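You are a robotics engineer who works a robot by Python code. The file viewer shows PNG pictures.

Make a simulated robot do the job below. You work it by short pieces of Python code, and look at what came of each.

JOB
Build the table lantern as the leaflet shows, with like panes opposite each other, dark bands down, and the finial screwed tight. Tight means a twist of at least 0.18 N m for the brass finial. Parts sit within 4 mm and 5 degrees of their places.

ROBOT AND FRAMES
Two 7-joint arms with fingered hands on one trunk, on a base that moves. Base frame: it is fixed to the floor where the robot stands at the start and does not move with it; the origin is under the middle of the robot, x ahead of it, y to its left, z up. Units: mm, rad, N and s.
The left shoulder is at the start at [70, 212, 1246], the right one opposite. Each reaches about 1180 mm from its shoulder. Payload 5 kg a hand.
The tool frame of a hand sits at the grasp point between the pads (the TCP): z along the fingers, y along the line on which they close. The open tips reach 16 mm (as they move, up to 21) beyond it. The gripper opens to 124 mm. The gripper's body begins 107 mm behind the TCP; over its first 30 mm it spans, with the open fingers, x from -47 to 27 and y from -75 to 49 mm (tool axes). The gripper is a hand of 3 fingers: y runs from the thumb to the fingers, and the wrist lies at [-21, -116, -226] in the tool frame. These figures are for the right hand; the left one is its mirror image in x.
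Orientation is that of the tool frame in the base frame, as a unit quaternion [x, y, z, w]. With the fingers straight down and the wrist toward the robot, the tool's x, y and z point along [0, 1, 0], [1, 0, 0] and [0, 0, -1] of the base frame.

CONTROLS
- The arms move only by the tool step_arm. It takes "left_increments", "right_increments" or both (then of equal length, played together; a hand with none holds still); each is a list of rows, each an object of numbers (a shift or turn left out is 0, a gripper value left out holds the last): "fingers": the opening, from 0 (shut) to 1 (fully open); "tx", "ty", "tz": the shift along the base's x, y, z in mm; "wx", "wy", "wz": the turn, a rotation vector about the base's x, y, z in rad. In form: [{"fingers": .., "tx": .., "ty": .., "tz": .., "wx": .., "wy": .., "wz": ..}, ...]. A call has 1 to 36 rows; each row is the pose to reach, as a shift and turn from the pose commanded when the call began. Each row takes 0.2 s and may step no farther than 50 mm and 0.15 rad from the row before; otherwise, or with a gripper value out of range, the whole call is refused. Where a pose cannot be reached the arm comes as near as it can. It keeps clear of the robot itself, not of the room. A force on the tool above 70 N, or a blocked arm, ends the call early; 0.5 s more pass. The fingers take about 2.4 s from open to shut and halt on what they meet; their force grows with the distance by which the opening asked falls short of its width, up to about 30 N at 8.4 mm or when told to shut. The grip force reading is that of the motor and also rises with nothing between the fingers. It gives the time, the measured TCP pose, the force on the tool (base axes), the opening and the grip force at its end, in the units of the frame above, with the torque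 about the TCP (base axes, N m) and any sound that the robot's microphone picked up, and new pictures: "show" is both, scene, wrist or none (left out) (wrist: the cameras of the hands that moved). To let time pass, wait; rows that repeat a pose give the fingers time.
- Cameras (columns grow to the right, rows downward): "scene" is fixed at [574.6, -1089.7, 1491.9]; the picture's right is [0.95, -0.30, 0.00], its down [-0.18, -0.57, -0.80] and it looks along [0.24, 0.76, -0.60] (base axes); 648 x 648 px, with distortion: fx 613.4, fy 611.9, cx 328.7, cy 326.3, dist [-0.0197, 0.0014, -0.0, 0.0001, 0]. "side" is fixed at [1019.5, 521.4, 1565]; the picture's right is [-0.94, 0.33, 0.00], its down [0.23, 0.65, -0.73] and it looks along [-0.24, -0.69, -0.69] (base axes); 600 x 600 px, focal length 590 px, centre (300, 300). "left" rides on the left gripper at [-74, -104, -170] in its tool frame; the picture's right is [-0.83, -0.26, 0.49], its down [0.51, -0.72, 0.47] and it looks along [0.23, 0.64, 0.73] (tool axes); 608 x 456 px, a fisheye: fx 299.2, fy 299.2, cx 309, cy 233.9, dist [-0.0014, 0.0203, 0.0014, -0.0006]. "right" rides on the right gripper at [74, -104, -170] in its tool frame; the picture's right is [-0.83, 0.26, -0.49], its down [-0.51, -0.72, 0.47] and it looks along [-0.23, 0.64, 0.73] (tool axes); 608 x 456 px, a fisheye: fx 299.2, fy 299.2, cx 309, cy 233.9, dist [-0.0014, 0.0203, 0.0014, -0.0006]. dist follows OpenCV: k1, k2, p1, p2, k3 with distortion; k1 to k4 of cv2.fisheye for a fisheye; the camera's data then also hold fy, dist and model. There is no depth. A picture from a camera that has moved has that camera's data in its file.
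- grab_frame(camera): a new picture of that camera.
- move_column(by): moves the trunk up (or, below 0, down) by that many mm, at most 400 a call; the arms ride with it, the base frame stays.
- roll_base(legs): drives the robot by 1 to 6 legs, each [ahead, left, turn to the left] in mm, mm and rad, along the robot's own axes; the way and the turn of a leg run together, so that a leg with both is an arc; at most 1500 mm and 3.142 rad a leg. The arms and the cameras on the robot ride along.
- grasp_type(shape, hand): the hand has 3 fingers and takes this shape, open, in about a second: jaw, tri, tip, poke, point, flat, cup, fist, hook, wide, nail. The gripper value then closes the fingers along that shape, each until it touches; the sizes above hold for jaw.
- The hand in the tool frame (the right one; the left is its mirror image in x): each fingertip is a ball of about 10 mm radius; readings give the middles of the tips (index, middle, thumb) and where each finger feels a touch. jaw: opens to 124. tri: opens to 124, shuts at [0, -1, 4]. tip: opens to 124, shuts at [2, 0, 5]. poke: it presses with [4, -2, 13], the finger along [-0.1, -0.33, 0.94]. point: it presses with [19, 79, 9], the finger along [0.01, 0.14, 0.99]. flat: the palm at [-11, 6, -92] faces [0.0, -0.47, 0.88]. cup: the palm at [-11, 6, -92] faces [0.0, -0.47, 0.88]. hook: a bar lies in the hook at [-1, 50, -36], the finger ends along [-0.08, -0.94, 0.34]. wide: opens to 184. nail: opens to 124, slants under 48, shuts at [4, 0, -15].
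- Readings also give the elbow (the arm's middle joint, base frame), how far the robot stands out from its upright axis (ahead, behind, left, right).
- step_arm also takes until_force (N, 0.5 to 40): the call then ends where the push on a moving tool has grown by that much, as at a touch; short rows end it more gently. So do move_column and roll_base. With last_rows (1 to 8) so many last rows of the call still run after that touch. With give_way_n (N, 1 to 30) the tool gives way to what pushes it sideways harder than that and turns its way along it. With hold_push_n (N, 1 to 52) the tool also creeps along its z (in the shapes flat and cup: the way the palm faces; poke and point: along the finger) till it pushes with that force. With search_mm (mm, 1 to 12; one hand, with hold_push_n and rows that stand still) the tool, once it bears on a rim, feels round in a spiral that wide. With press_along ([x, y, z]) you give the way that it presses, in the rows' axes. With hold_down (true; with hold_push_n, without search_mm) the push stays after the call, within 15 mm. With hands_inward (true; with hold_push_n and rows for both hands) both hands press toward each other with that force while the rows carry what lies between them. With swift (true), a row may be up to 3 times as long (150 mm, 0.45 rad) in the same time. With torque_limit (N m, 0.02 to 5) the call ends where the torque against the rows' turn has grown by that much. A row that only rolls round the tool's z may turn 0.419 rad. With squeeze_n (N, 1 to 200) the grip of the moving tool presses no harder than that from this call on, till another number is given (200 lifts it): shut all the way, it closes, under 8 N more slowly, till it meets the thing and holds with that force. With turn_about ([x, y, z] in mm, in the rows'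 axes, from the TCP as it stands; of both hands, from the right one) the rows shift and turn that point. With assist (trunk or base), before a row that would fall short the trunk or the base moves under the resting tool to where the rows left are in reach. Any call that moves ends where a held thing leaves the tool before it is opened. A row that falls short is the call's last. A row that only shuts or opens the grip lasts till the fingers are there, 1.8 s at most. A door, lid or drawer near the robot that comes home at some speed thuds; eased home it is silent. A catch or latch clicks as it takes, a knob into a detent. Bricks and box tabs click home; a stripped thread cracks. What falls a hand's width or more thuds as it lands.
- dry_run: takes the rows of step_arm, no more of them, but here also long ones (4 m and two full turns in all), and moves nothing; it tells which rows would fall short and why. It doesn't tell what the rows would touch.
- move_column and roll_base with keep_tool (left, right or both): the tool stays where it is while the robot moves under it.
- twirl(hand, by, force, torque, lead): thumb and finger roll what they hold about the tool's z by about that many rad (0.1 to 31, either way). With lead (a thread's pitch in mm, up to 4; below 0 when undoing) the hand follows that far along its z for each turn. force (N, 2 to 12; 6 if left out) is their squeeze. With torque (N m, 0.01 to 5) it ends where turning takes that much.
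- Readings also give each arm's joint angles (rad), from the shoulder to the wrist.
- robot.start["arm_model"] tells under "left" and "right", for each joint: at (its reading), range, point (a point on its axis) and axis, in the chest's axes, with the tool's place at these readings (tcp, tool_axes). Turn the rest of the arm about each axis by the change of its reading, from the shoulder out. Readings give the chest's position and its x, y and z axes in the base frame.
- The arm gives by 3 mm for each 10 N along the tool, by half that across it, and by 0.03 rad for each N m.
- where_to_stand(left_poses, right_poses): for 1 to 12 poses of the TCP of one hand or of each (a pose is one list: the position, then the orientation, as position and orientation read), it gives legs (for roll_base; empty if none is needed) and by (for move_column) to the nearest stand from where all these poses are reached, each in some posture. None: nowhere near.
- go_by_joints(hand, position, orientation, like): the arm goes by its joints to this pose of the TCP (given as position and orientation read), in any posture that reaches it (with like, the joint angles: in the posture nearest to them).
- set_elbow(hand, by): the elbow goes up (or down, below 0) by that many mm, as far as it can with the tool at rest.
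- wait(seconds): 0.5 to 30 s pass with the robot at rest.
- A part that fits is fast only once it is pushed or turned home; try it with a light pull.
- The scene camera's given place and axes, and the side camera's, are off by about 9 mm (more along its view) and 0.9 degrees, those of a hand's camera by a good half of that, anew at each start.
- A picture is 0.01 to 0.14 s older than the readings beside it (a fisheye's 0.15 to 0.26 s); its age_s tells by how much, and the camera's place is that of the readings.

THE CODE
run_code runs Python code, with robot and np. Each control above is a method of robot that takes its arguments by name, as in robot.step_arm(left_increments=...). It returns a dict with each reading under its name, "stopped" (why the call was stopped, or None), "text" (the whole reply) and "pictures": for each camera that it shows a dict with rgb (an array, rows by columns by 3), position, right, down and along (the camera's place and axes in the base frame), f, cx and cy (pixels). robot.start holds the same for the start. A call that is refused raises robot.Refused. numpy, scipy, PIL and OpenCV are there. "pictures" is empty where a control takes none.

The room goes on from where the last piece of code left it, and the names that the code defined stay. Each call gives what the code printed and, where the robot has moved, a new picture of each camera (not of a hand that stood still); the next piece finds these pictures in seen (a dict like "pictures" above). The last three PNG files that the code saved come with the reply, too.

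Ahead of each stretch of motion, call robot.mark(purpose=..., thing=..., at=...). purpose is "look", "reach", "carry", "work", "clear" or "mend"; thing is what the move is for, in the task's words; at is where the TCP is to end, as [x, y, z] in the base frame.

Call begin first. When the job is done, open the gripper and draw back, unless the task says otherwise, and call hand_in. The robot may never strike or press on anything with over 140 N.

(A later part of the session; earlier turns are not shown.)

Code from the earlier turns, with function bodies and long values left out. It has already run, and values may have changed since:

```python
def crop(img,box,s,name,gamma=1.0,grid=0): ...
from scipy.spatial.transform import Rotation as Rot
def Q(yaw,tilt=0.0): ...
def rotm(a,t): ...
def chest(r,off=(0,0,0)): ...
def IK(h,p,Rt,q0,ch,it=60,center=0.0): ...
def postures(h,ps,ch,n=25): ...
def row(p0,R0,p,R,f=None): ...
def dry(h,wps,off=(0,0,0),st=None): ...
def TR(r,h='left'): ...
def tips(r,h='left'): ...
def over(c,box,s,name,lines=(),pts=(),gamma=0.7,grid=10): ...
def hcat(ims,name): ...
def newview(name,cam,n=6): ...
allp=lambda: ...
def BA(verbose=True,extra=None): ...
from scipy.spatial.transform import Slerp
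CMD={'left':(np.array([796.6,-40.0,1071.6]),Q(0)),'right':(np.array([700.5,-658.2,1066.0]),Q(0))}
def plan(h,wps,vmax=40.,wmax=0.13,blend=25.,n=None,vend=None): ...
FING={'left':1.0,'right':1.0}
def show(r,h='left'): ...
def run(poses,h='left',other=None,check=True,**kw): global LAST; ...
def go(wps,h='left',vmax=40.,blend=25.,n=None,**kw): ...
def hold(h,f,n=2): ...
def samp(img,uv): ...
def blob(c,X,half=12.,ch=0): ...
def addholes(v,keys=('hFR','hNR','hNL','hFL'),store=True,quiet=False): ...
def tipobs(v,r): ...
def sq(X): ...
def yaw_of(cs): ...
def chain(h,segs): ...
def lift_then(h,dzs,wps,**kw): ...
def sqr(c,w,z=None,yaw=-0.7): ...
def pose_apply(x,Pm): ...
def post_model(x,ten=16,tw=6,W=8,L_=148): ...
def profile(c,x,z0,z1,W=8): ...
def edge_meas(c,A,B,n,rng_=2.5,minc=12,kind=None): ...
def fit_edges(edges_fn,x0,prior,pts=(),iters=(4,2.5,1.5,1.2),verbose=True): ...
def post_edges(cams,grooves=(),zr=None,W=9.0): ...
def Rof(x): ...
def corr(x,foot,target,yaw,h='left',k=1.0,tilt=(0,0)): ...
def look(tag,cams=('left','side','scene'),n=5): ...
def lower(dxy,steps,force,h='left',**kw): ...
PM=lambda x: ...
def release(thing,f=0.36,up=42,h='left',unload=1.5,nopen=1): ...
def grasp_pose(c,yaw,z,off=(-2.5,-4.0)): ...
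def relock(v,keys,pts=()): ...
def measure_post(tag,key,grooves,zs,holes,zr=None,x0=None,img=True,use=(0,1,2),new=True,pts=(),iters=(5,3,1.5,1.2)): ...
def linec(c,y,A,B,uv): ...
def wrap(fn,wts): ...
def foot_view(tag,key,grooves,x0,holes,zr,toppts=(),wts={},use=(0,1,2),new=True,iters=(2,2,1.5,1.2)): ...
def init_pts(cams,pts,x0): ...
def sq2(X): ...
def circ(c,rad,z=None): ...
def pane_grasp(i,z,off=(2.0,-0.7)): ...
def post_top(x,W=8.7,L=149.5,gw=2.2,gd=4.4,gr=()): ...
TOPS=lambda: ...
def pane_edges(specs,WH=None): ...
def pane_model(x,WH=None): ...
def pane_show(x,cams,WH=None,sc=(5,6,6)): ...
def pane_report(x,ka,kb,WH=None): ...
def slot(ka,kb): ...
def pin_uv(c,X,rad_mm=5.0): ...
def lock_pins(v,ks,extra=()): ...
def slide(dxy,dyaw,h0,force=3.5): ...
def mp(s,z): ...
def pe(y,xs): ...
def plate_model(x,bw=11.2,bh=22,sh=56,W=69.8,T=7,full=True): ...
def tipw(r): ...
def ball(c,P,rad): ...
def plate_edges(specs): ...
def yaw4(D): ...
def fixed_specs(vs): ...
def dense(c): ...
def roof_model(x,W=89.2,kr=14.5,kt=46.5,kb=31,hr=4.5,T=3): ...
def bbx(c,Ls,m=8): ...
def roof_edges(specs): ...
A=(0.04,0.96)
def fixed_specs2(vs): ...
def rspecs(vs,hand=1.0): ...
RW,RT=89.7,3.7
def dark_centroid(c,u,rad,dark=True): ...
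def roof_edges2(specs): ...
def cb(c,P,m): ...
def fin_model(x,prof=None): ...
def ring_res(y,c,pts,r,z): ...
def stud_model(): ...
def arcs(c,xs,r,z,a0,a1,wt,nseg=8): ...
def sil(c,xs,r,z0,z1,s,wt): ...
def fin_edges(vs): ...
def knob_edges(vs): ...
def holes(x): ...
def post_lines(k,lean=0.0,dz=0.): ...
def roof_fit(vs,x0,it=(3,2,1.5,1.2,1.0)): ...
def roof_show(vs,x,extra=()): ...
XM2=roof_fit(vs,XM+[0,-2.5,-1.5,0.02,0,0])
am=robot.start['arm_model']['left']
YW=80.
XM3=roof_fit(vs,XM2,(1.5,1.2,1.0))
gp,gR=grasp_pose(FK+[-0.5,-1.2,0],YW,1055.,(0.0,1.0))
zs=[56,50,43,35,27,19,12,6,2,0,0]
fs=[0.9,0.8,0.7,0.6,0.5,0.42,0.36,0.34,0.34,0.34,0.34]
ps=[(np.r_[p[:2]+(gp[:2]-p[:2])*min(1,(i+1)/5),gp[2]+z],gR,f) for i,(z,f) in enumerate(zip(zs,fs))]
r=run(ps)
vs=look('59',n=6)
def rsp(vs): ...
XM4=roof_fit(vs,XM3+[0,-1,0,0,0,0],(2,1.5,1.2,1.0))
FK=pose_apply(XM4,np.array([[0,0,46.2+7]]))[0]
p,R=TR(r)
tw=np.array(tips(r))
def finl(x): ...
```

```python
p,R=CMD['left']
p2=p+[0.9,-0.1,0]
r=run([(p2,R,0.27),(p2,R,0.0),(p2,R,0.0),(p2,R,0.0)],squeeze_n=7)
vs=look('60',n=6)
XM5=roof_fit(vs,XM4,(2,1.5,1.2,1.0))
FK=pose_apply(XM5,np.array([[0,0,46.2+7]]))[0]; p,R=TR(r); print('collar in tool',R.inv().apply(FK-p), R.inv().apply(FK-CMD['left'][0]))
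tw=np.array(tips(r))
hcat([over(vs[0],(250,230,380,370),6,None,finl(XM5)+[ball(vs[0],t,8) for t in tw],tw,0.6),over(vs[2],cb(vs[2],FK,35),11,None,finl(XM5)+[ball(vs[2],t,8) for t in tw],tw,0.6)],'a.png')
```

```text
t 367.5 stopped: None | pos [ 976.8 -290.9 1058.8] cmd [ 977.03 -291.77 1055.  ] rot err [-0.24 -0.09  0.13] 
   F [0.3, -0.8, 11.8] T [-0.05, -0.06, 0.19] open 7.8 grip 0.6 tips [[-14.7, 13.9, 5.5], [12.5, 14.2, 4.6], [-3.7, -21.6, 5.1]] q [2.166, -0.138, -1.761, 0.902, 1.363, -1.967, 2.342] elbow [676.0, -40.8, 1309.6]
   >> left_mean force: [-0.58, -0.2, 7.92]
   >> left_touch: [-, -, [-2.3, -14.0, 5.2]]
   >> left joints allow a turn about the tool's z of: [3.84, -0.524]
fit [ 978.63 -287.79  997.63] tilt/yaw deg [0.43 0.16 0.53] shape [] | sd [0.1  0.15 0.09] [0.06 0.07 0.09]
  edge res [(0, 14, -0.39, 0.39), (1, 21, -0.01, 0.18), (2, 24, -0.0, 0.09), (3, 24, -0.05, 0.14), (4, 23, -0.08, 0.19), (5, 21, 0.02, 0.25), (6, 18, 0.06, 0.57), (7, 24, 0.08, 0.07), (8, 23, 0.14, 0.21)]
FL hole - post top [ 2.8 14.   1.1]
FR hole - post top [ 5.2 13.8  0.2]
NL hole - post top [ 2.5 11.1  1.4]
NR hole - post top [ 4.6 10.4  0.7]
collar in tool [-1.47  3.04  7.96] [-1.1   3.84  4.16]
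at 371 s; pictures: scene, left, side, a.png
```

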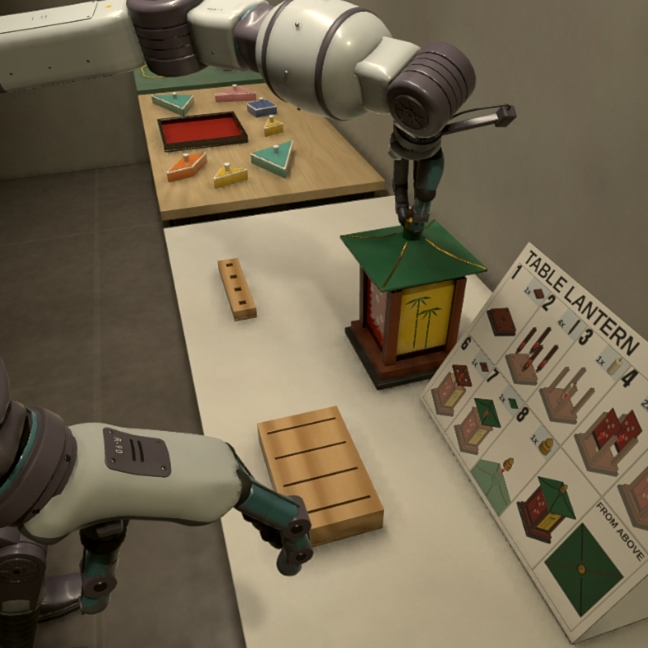

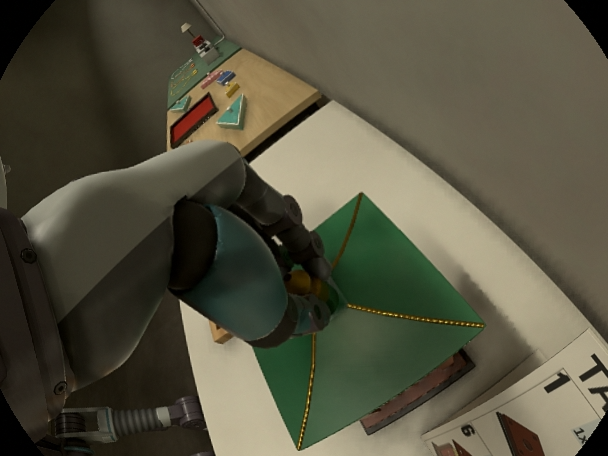

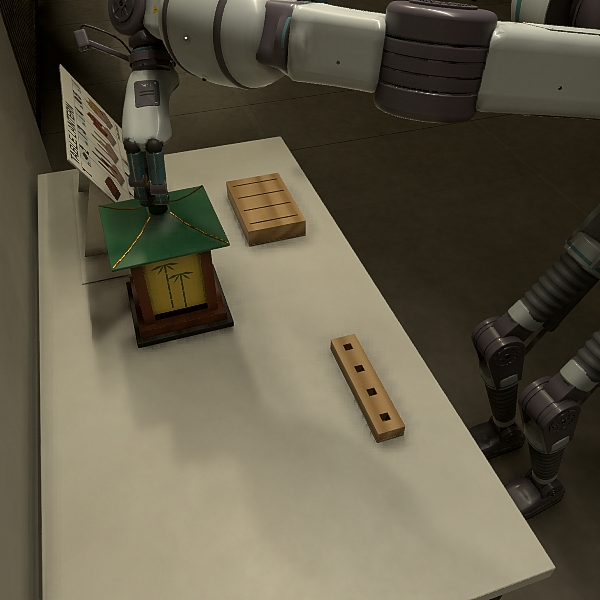

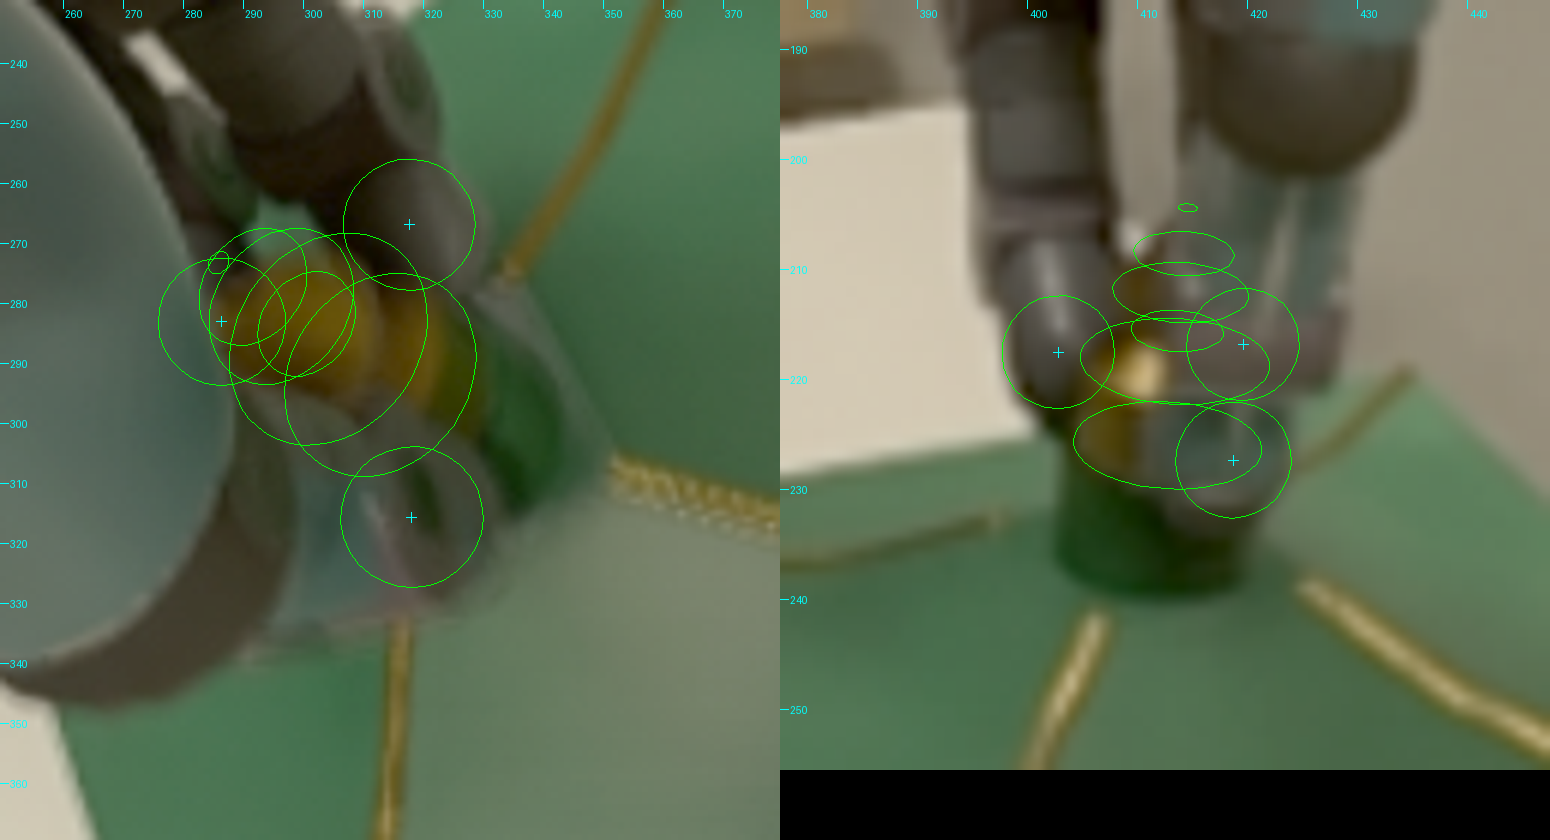

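```python
r=robot.wait(seconds=0.5); LAST=r; show(r,'left')
vs=look('61',n=4)
XM5=roof_fit(vs,XM5,(2,1.5,1.2,1.0))
FK=pose_apply(XM5,np.array([[0,0,46.2+7]]))[0]; p,R=TR(r); print('collar in tool',R.inv().apply(FK-p), R.inv().apply(FK-CMD['left'][0]))
tw=np.array(tips(r))
hcat([crop(vs[0]['rgb'],(260,230,370,350),7,None,0.5,10),crop(vs[2]['rgb'],cb(vs[2],FK,28),13,None,0.5,10)],'a.png')
crop(vs[1]['rgb'],(125,160,190,225),12,'c.png',0.5,10)
roof_show(vs,XM5)
```

```text
t 374.6 stopped: None | pos [ 976.7 -290.3 1058.6] cmd [ 977.03 -291.77 1055.  ] rot err [-0.54 -0.87 -0.44] 
   F [0.0, -0.3, 9.7] T [-0.26, -0.39, -0.2] open 7.5 grip 7.3 tips [[-13.5, 12.9, 5.8], [12.5, 14.2, 4.6], [0.3, -16.9, 4.4]] q [2.168, -0.129, -1.759, 0.923, 1.358, -1.955, 2.353] elbow [675.0, -38.0, 1311.6]
   >> left_mean force: [-0.43, -0.08, 10.92]
   >> left_touch: [[-10.8, 10.8, 6.9], [10.5, 10.7, 6.7], [-1.2, -11.6, 3.4]]
fit [ 978.5  -287.19  997.75] tilt/yaw deg [0.29 0.25 2.3 ] shape [] | sd [0.09 0.14 0.08] [0.06 0.07 0.08]
  edge res [(0, 23, 0.07, 0.3), (1, 23, -0.0, 0.34), (2, 24, 0.0, 0.08), (3, 24, 0.0, 0.05), (4, 21, -0.02, 0.3), (5, 20, -0.04, 0.28), (6, 16, 0.1, 0.34), (7, 24, -0.01, 0.07), (8, 23, 0.06, 0.14)]
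FL hole - post top [ 0.9 16.2  1. ]
FR hole - post top [ 6.7 16.1  0.4]
NL hole - post top [ 0.7 10.   1.5]
NR hole - post top [6.2 9.3 1. ]
collar in tool [-1.36  3.22  7.66] [-0.82  4.58  4.04]
at 377 s; pictures: scene, side, a.png, c.png, b.png
```

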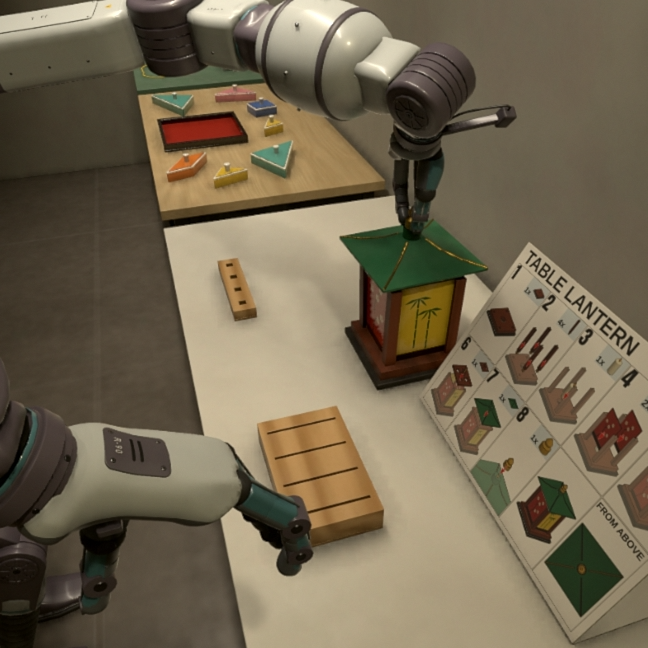

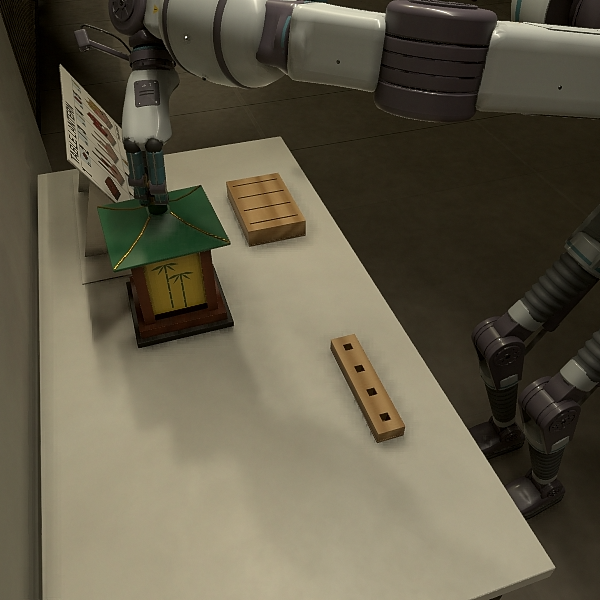

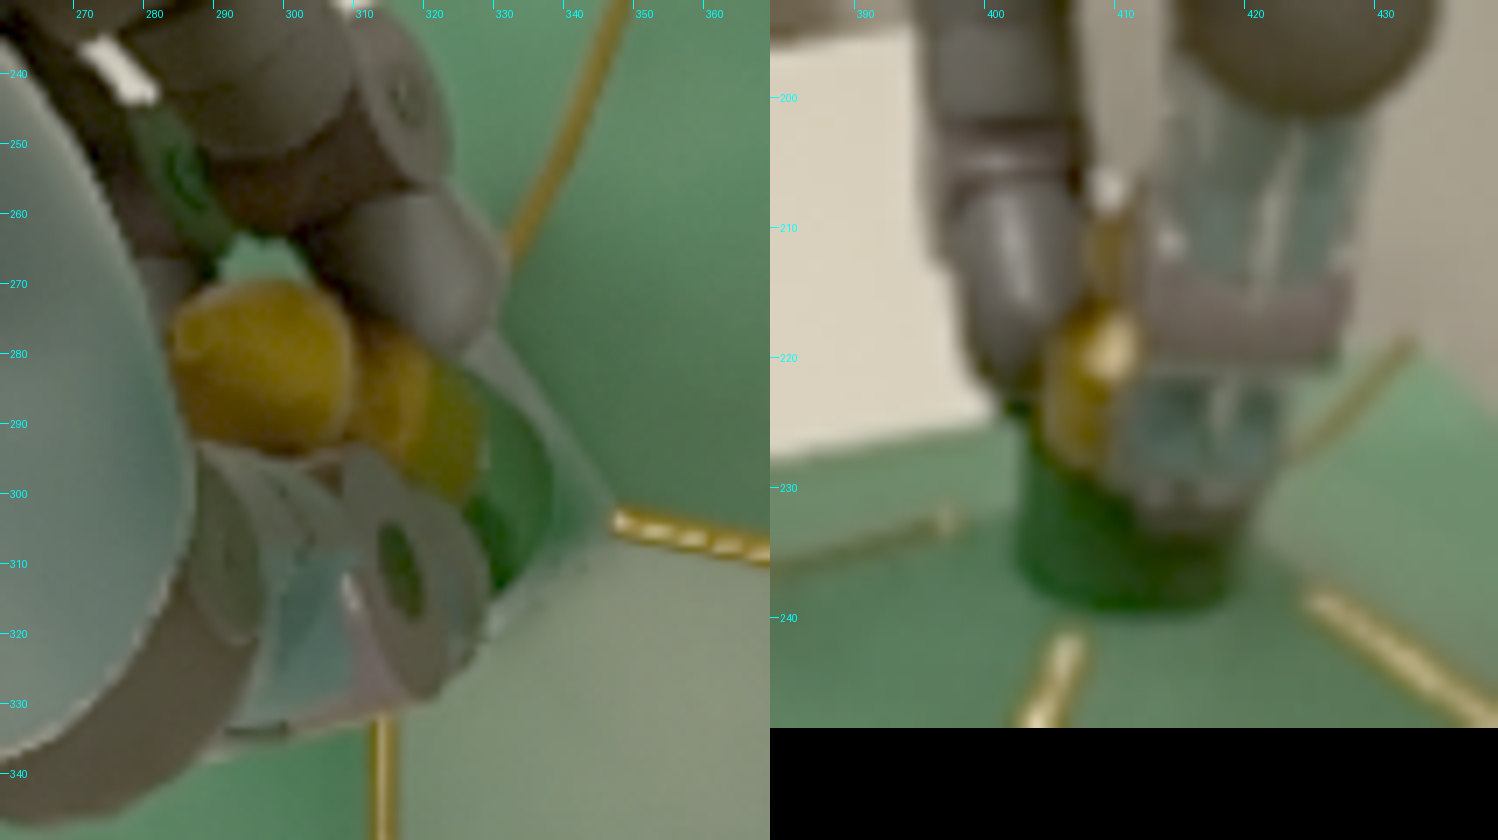

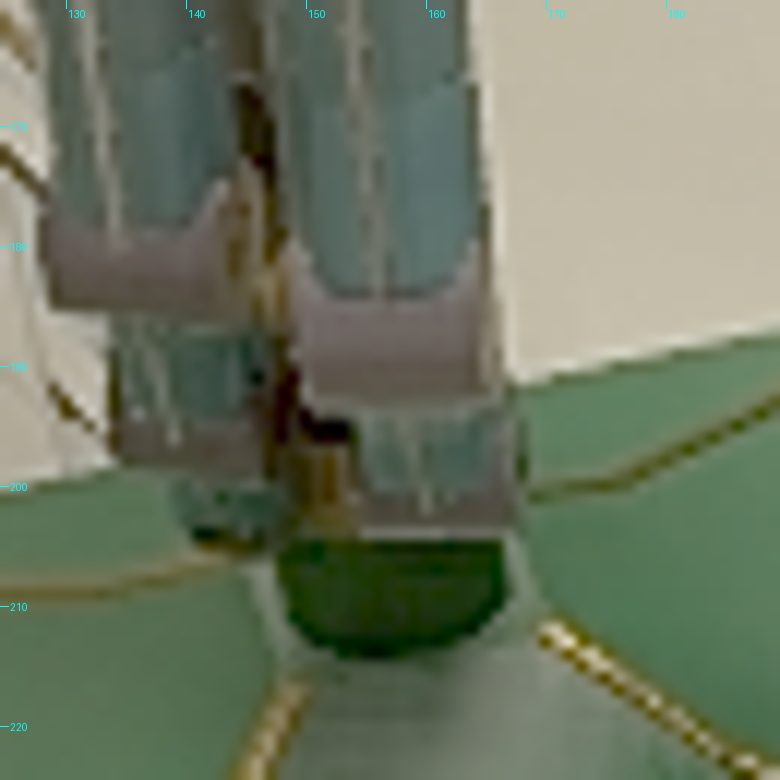

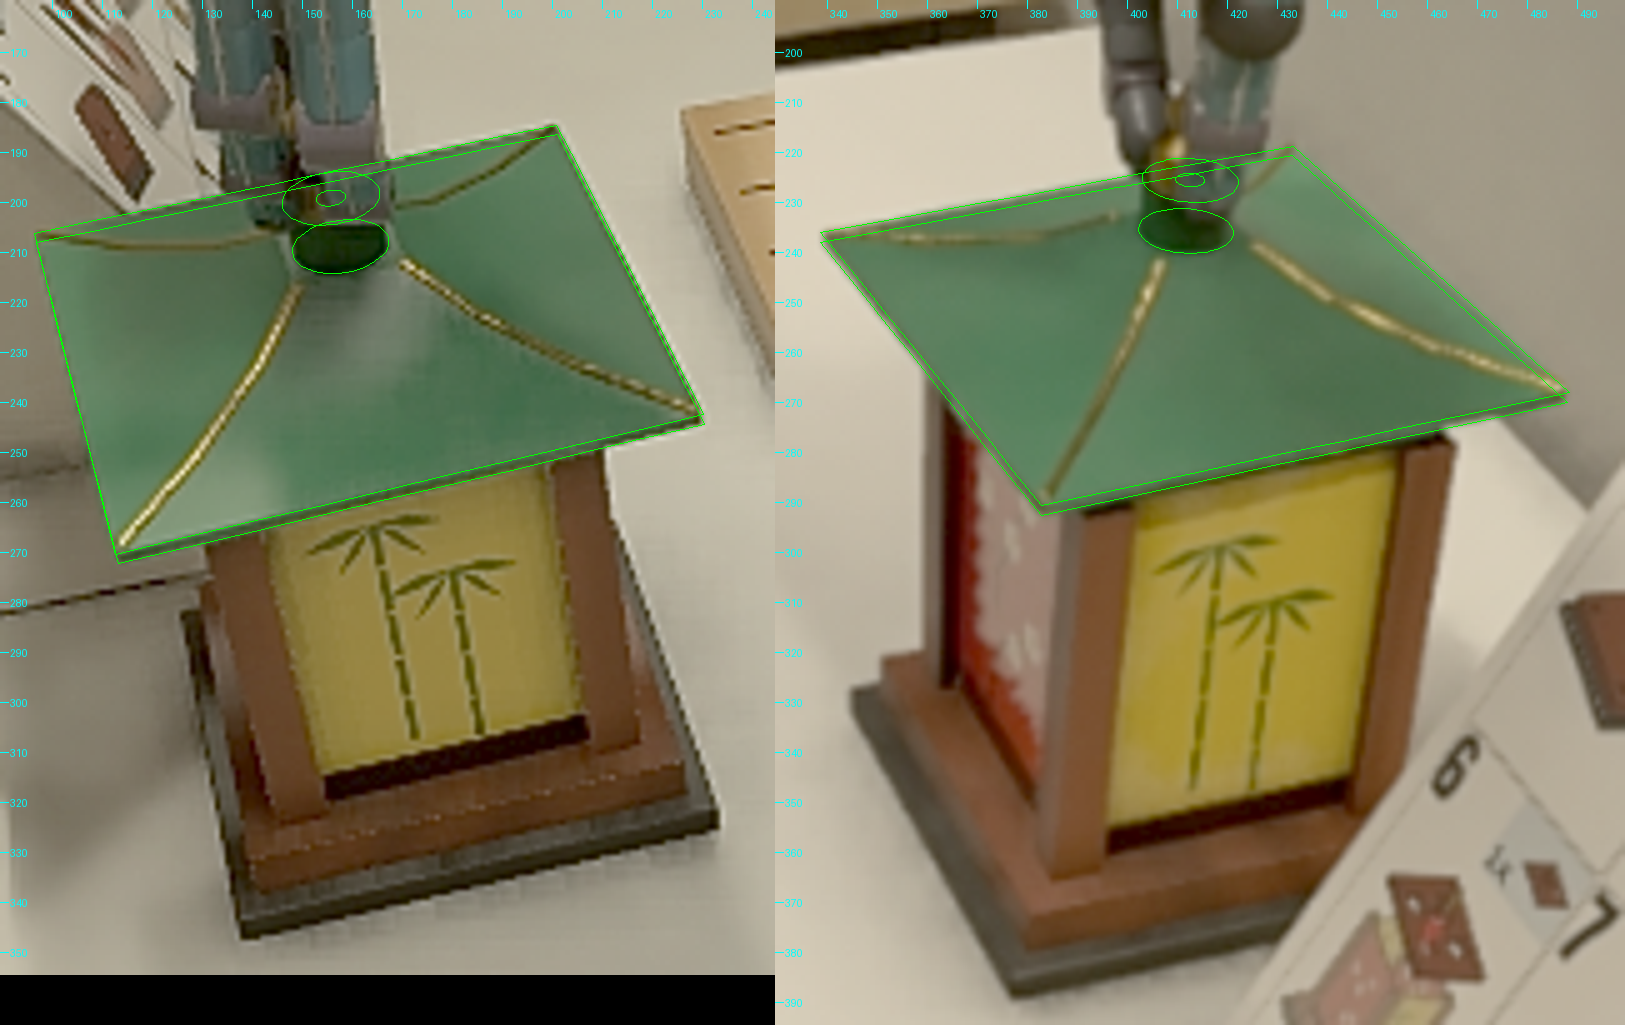

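```python
p,R=CMD['left']
R2=Rot.from_euler('z',-2.8,degrees=True)*R
sl=Slerp([0,1],Rot.concatenate([R,R2]))
r=run([(p+[-0.8*t,0,3.3*t],sl(t),0.0) for t in(0.35,0.7,1,1,1)],squeeze_n=12,check=False)
vs=look('62',n=3)
XM6=roof_fit(vs,XM5+[-0.8,0,0,0,0,-0.04],(3,2,1.5,1.2,1.0))
roof_show(vs,XM6)
hcat([crop(vs[0]['rgb'],(260,230,370,350),7,None,0.5,10),crop(vs[2]['rgb'],cb(vs[2],FK,28),13,None,0.5,10)],'a.png')
```

```text
t 381.4 stopped: None | pos [ 977.5 -291.3 1061.3] cmd [ 976.23 -291.77 1058.3 ] rot err [-0.97 -0.47  0.17] 
   F [0.1, 0.4, 6.7] T [-0.39, -0.1, 0.01] open 7.3 grip 11.9 tips [[-14.8, 15.5, 6.0], [12.5, 14.2, 4.6], [-0.6, -15.2, 3.0]] q [2.171, -0.117, -1.754, 0.948, 1.351, -1.943, 2.327] elbow [675.8, -31.3, 1308.2]
   >> left_mean force: [-0.53, -0.06, 8.32]
   >> left_touch: [[-12.1, 12.1, 6.5], [8.7, 10.8, 10.1], [-0.6, -9.0, 3.2]]
   >> left joints allow a turn about the tool's z of: [3.84, -0.524]
fit [ 980.96 -287.16  997.38] tilt/yaw deg [0.47 0.25 0.79] shape [] | sd [0.1  0.16 0.09] [0.06 0.08 0.09]
  edge res [(0, 23, -0.19, 0.35), (1, 23, -0.02, 0.27), (2, 24, -0.06, 0.11), (3, 24, -0.15, 0.03), (4, 24, -0.1, 0.35), (5, 20, 0.33, 0.19), (6, 18, 0.17, 0.67), (7, 24, 0.14, 0.06), (8, 23, 0.19, 0.21)]
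FL hole - post top [ 4.8 14.8  0.8]
FR hole - post top [ 7.7 14.7 -0.1]
NL hole - post top [ 4.6 11.5  1.3]
NR hole - post top [ 7.2 10.8  0.5]
at 383 s; pictures: scene, side, b.png, a.png
```

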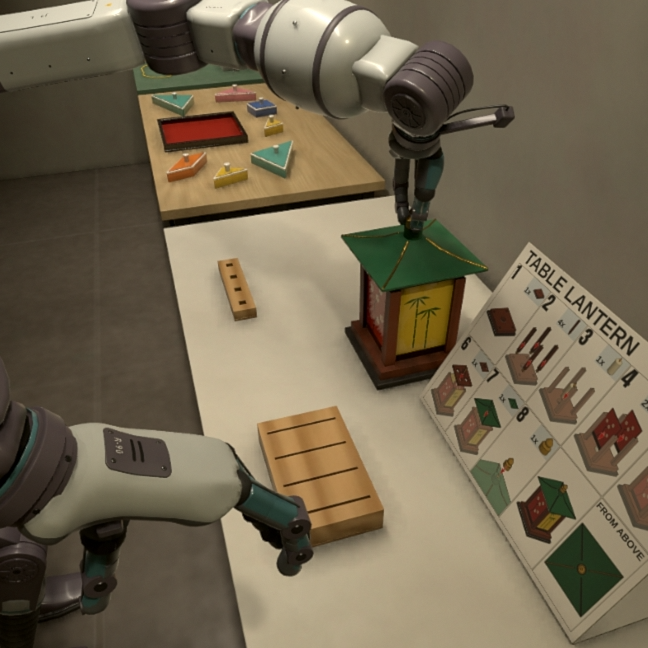

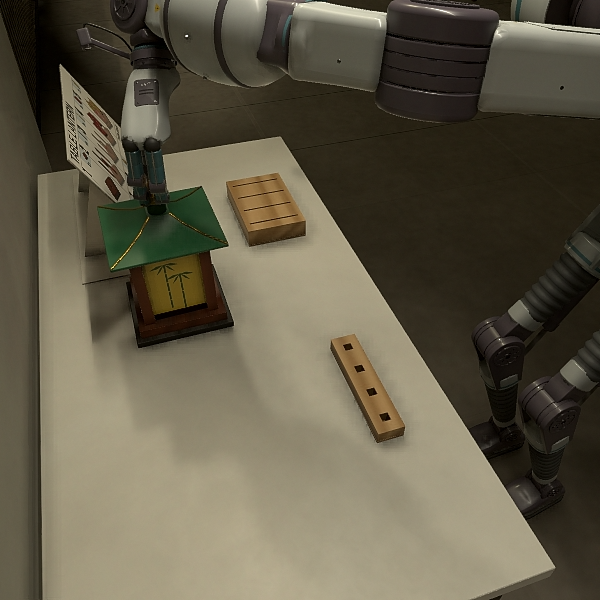

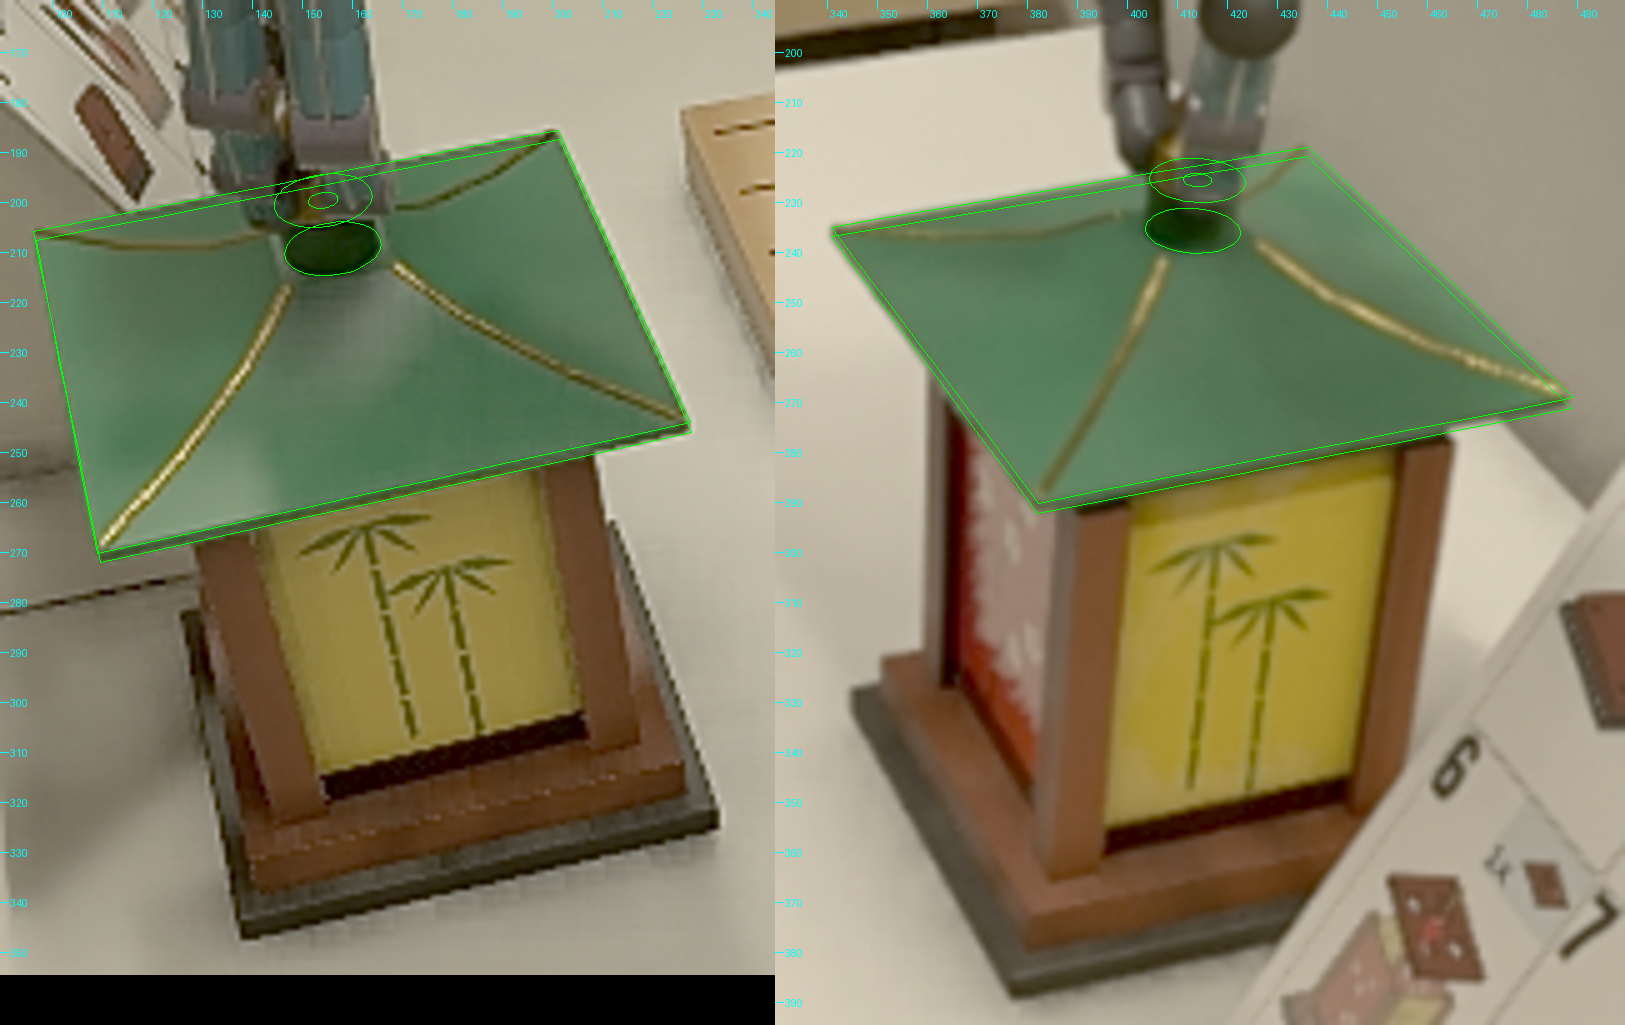

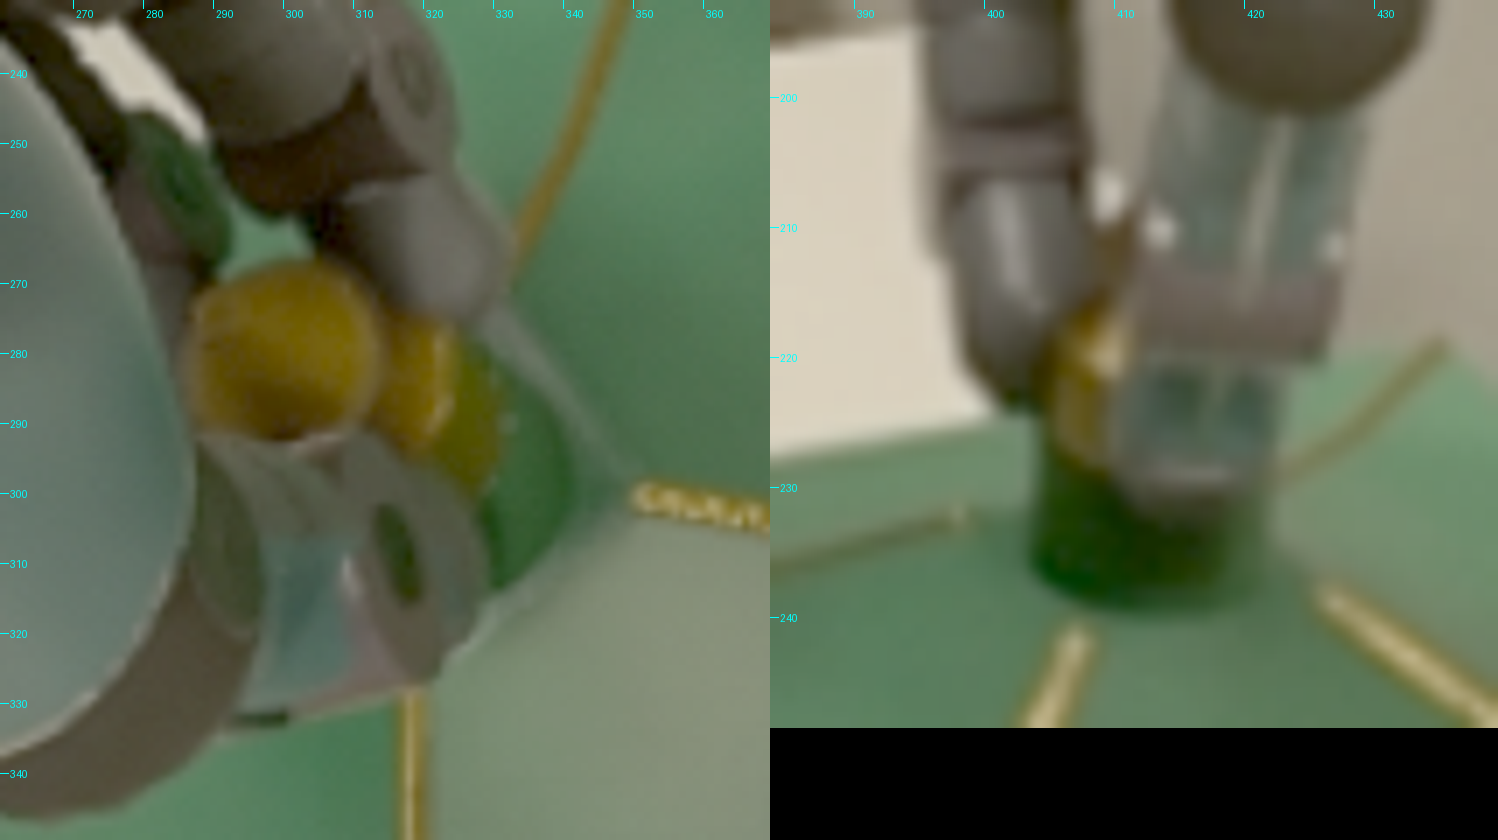

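```python
p,R=CMD['left']
r=run([(p,R,0.34)]*3,check=False)
vs=look('63',n=5)
XM7=roof_fit(vs,np.r_[978.5,-289,997.6,0,0,-0.005],(4,3,2,1.5,1.2,1.0))
roof_show(vs,XM7)
hcat([crop(vs[0]['rgb'],(260,230,370,350),7,None,0.5,10),crop(vs[2]['rgb'],cb(vs[2],FK,28),13,None,0.5,10)],'a.png')
```

```text
t 388.0 stopped: None | pos [ 976.9 -289.7 1056.6] cmd [ 976.23 -291.77 1058.3 ] rot err [ 0.1  -0.13  0.28] 
   F [-0.1, 0.1, -0.6] T [0.0, -0.04, 0.0] open 39.3 grip 0.1 tips [[-13.1, 30.5, 4.0], [12.0, 30.4, 5.2], [-0.3, -31.8, 3.7]] q [2.168, -0.127, -1.765, 0.934, 1.349, -1.951, 2.318] elbow [675.8, -34.8, 1310.7]
   >> left_mean force: [-0.05, 0.01, 2.35]
   >> left joints allow a turn about the tool's z of: [3.84, -0.524]
fit [ 978.81 -290.09  997.83] tilt/yaw deg [-0.04  0.09  1.28] shape [] | sd [0.09 0.12 0.08] [0.05 0.07 0.08]
  edge res [(0, 23, -0.25, 0.3), (1, 23, -0.04, 0.18), (2, 24, -0.02, 0.08), (3, 24, 0.02, 0.06), (4, 20, 0.01, 0.1), (5, 20, -0.01, 0.33), (6, 23, 0.05, 0.22), (7, 24, -0.01, 0.09), (8, 23, 0.04, 0.21)]
FL hole - post top [ 2.2 12.2  0.9]
FR hole - post top [ 6.1 12.1  0.9]
NL hole - post top [2.  8.  1.1]
NR hole - post top [5.6 7.3 1.3]
at 388 s; pictures: scene, left, side, b.png, a.png
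```

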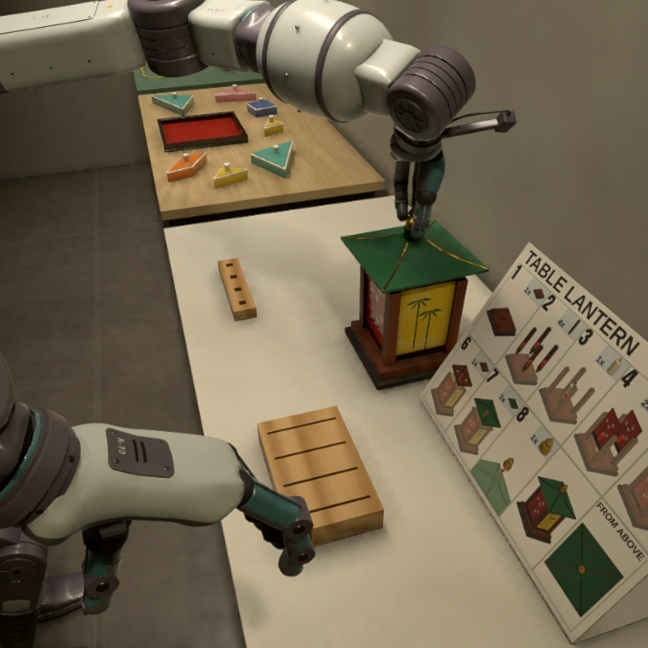

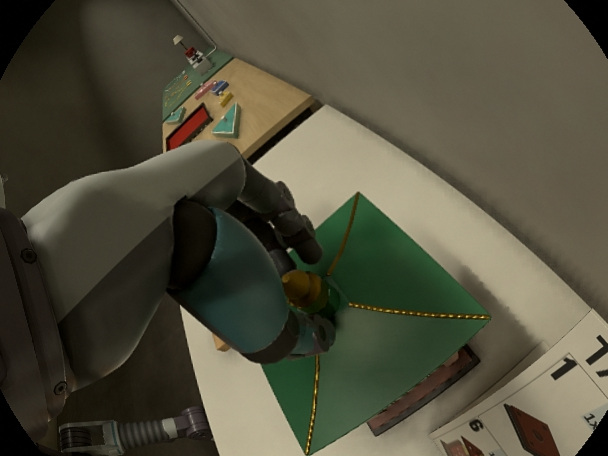

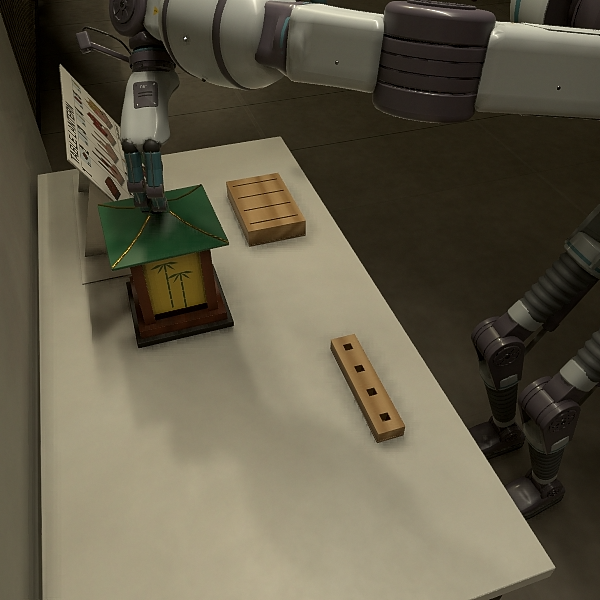

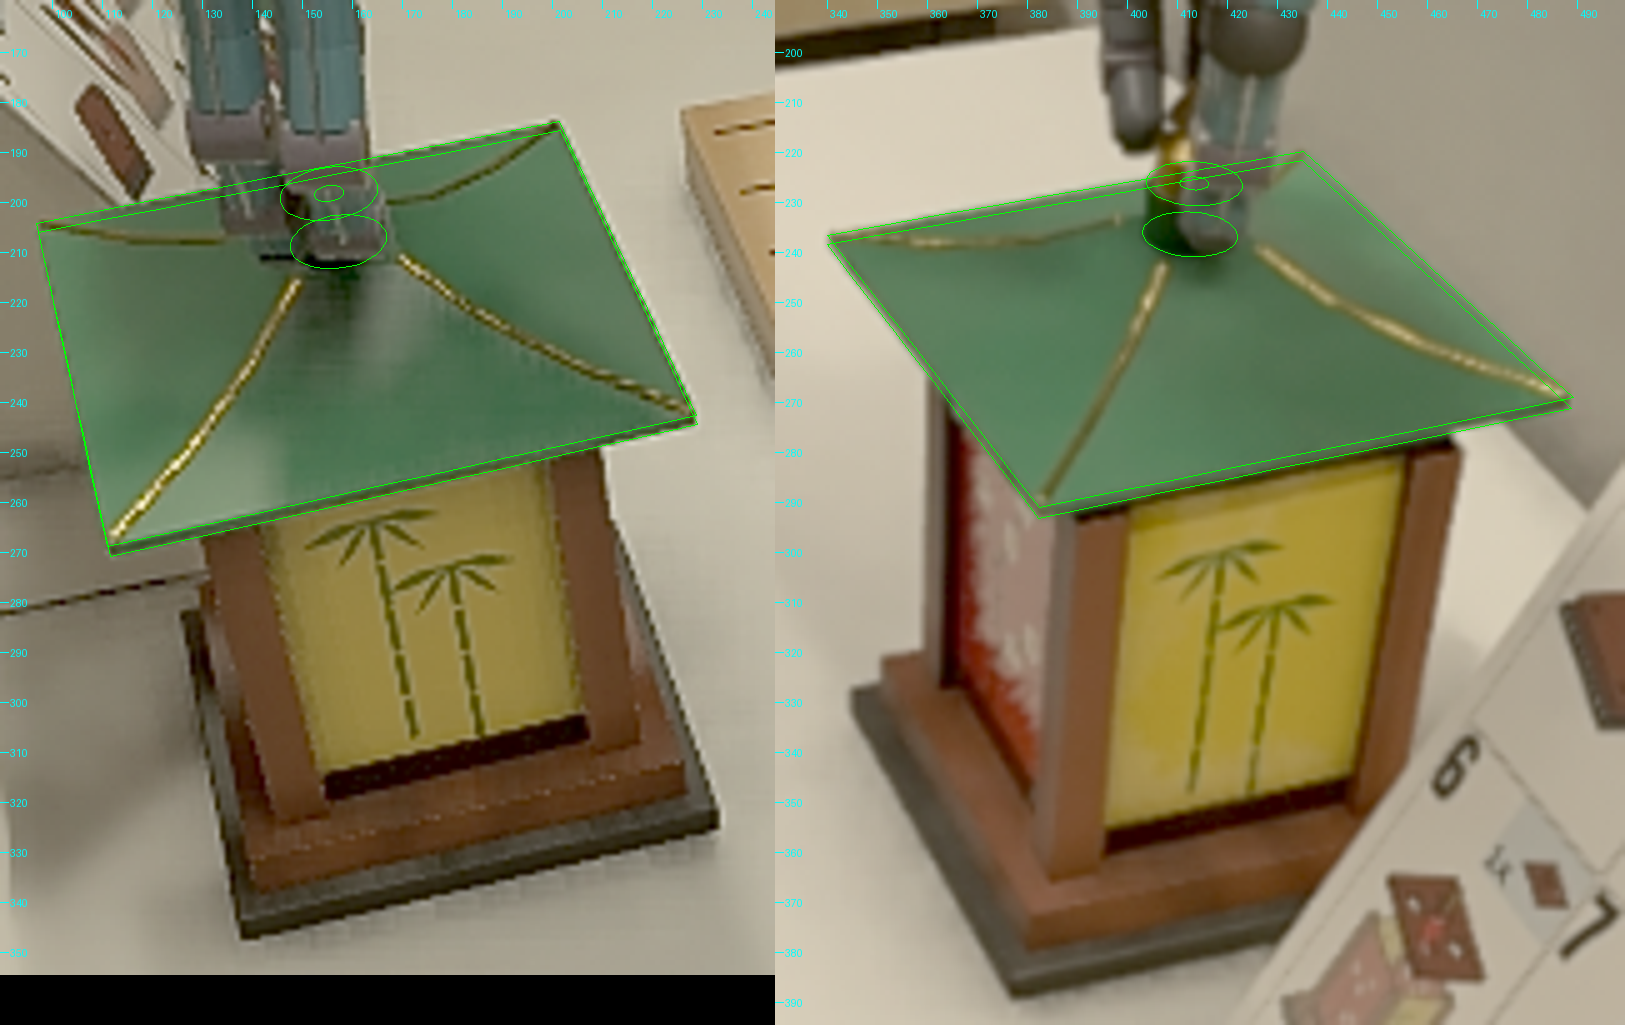

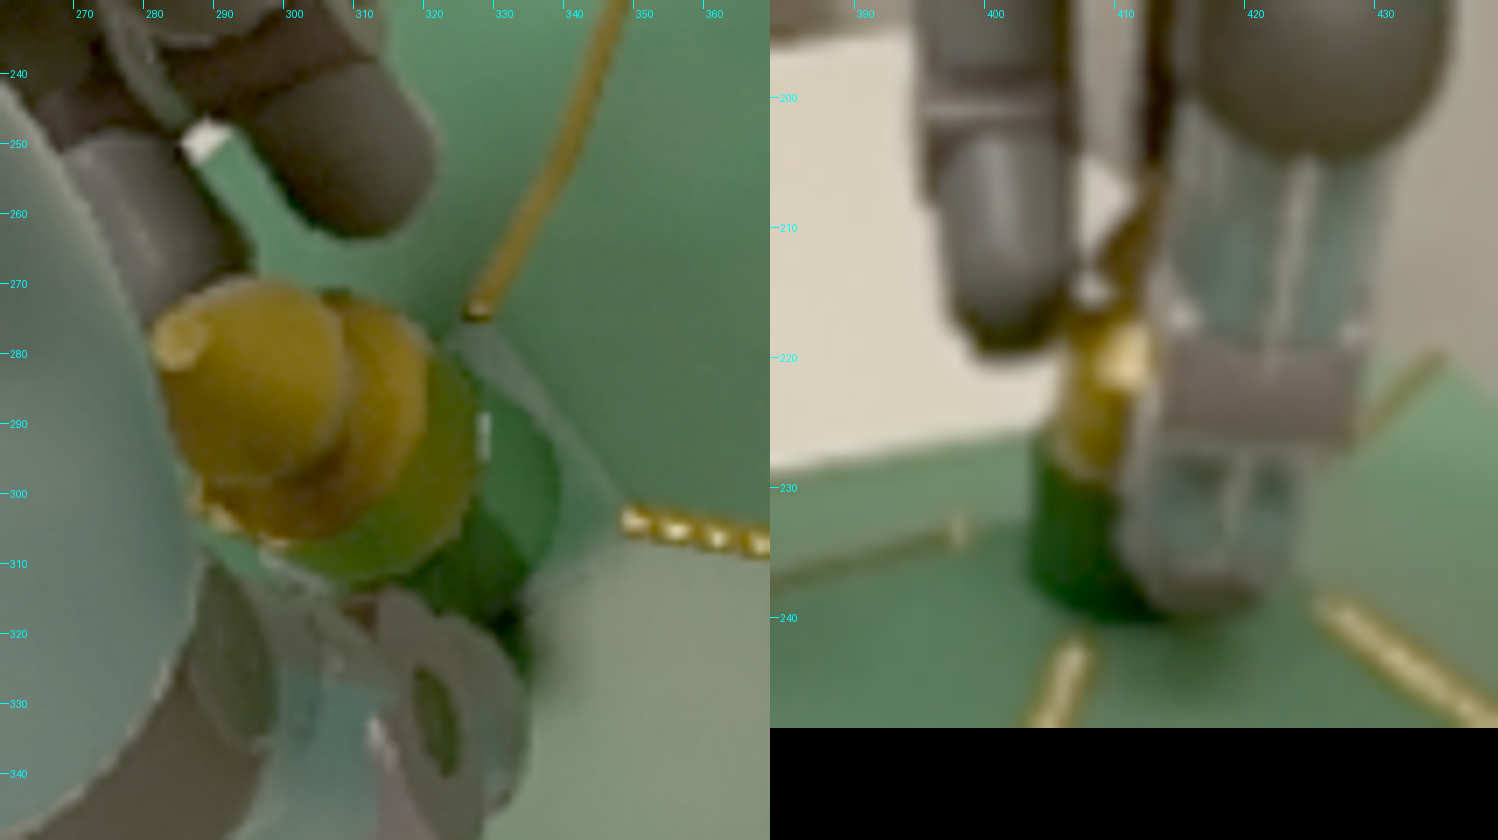

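```python
p,R=CMD['left']
KN=pose_apply(XM7,np.array([[0,0,46.2-7]]))[0]; print(KN)
YW=80.
gp,gR=grasp_pose(KN,YW,1041.5,(-1.6,0.0)); print(gp)
robot.mark(purpose='mend',thing='top plate with roof and finial',at=list(map(float,gp)))
r=run([(p+[0,0,d]+np.r_[(gp-p)[:2]*t,0],R,f) for d,t,f in((4,0,0.42),(14,0,0.52),(28,0.3,0.62),(40,0.7,0.72),(47,1,0.82))])
r=robot.grasp_type(shape='tip',hand='left'); LAST=r; FING['left']=1.0; show(r,'left')
zs=[61,55,47,38,29,20,12,6,2,0,0]; fs=[0.9,0.8,0.7,0.6,0.5,0.42,0.38,0.36,0.36,0.36,0.36]
sl=Slerp([0,1],Rot.concatenate([R,gR]))
r=run([(gp+[0,0,z],sl(min(1,(i+1)/4)),f) for i,(z,f) in enumerate(zip(zs,fs))],until_force=3)
vs=look('64',n=6)
XM8=roof_fit(vs,XM7,(2,1.5,1.2,1.0))
KN=pose_apply(XM8,np.array([[0,0,46.2-7]]))[0]; p,R=TR(r); print('knob in tool',R.inv().apply(KN-p), R.inv().apply(KN-CMD['left'][0]))
tw=np.array(tips(r))
def topm(x): return finl(x)+roof_model(x,W=RW,kr=14.8,kt=46.2,kb=28.6,T=RT)
hcat([over(vs[0],(250,230,380,370),6,None,topm(XM8)+[ball(vs[0],t,8) for t in tw[[0,2]]],tw,0.6),over(vs[2],cb(vs[2],KN+[0,0,15],35),11,None,topm(XM8)+[ball(vs[2],t,8) for t in tw[[0,2]]],tw,0.6)],'a.png')
over(vs[1],cb(vs[1],KN+[0,0,15],35),11,'c.png',topm(XM8)+[ball(vs[1],t,8) for t in tw[[0,2]]],tw,0.6)
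```

```text
[ 978.88 -290.07 1037.03]
[ 977.3  -289.79 1041.5 ]
t 389.5 stopped: None | pos [ 976.6 -289.6 1105.6] cmd [ 977.3  -289.79 1105.3 ] rot err [ 0.1  -0.13  0.28] 
   F [0.4, 0.0, 0.3] T [-0.01, 0.01, -0.01] open 77.4 grip 0.1 tips [[-12.0, 49.0, 5.1], [12.0, 49.5, 4.5], [0.4, -50.5, 3.6]] q [2.234, -0.129, -1.752, 0.918, 1.382, -1.984, 2.283] elbow [672.7, -36.8, 1335.2]
   >> left joints allow a turn about the tool's z of: [3.84, -0.524]
t 390.5 stopped: None | pos [ 976.7 -289.7 1105.3] cmd [ 977.3  -289.79 1105.3 ] rot err [ 0.1  -0.13  0.28] 
   F [-0.5, -0.4, 0.7] T [0.06, 0.0, 0.04] open 119.5 grip 0.0 tips [[-0.5, 71.5, 3.2], [13.4, -4.2, -50.7], [0.0, -72.2, 2.4]] q [2.234, -0.129, -1.752, 0.918, 1.382, -1.984, 2.283] elbow [672.7, -36.8, 1335.2]
t 394.0 stopped: None | pos [ 976.7 -288.6 1041.4] cmd [ 977.3  -289.79 1041.5 ] rot err [ 0.   0.  -0.1] 
   F [-0.2, 0.7, 1.6] T [-0.05, -0.02, 0.06] open 45.2 grip 0.1 tips [[-0.5, 31.8, 4.4], [13.1, -5.2, -57.1], [0.0, -33.4, 4.4]] q [2.155, -0.134, -1.777, 0.915, 1.363, -1.95, 2.353] elbow [677.1, -44.3, 1303.2]
   >> left_touch: [-, [5.2, 1.1, -31.6], -]
   >> left joints allow a turn about the tool's z of: [3.84, -0.524]
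fit [ 980.31 -290.81  997.88] tilt/yaw deg [0.07 0.06 1.04] shape [] | sd [0.09 0.13 0.08] [0.05 0.07 0.08]
  edge res [(0, 23, 0.02, 0.21), (1, 24, -0.02, 0.3), (2, 24, -0.04, 0.1), (3, 24, -0.01, 0.06), (4, 21, 0.0, 0.17), (5, 22, -0.05, 0.29), (6, 22, 0.03, 0.24), (7, 24, -0.02, 0.1), (8, 23, -0.01, 0.21)]
FL hole - post top [ 4.  11.3  1.1]
FR hole - post top [ 7.3 11.2  0.9]
NL hole - post top [3.7 7.5 1.2]
NR hole - post top [6.8 6.8 1.2]
knob in tool [-3.99 -1.58  4.32] [-3.19 -0.52  4.42]
at 394 s; pictures: scene, left, side, a.png, c.png
```

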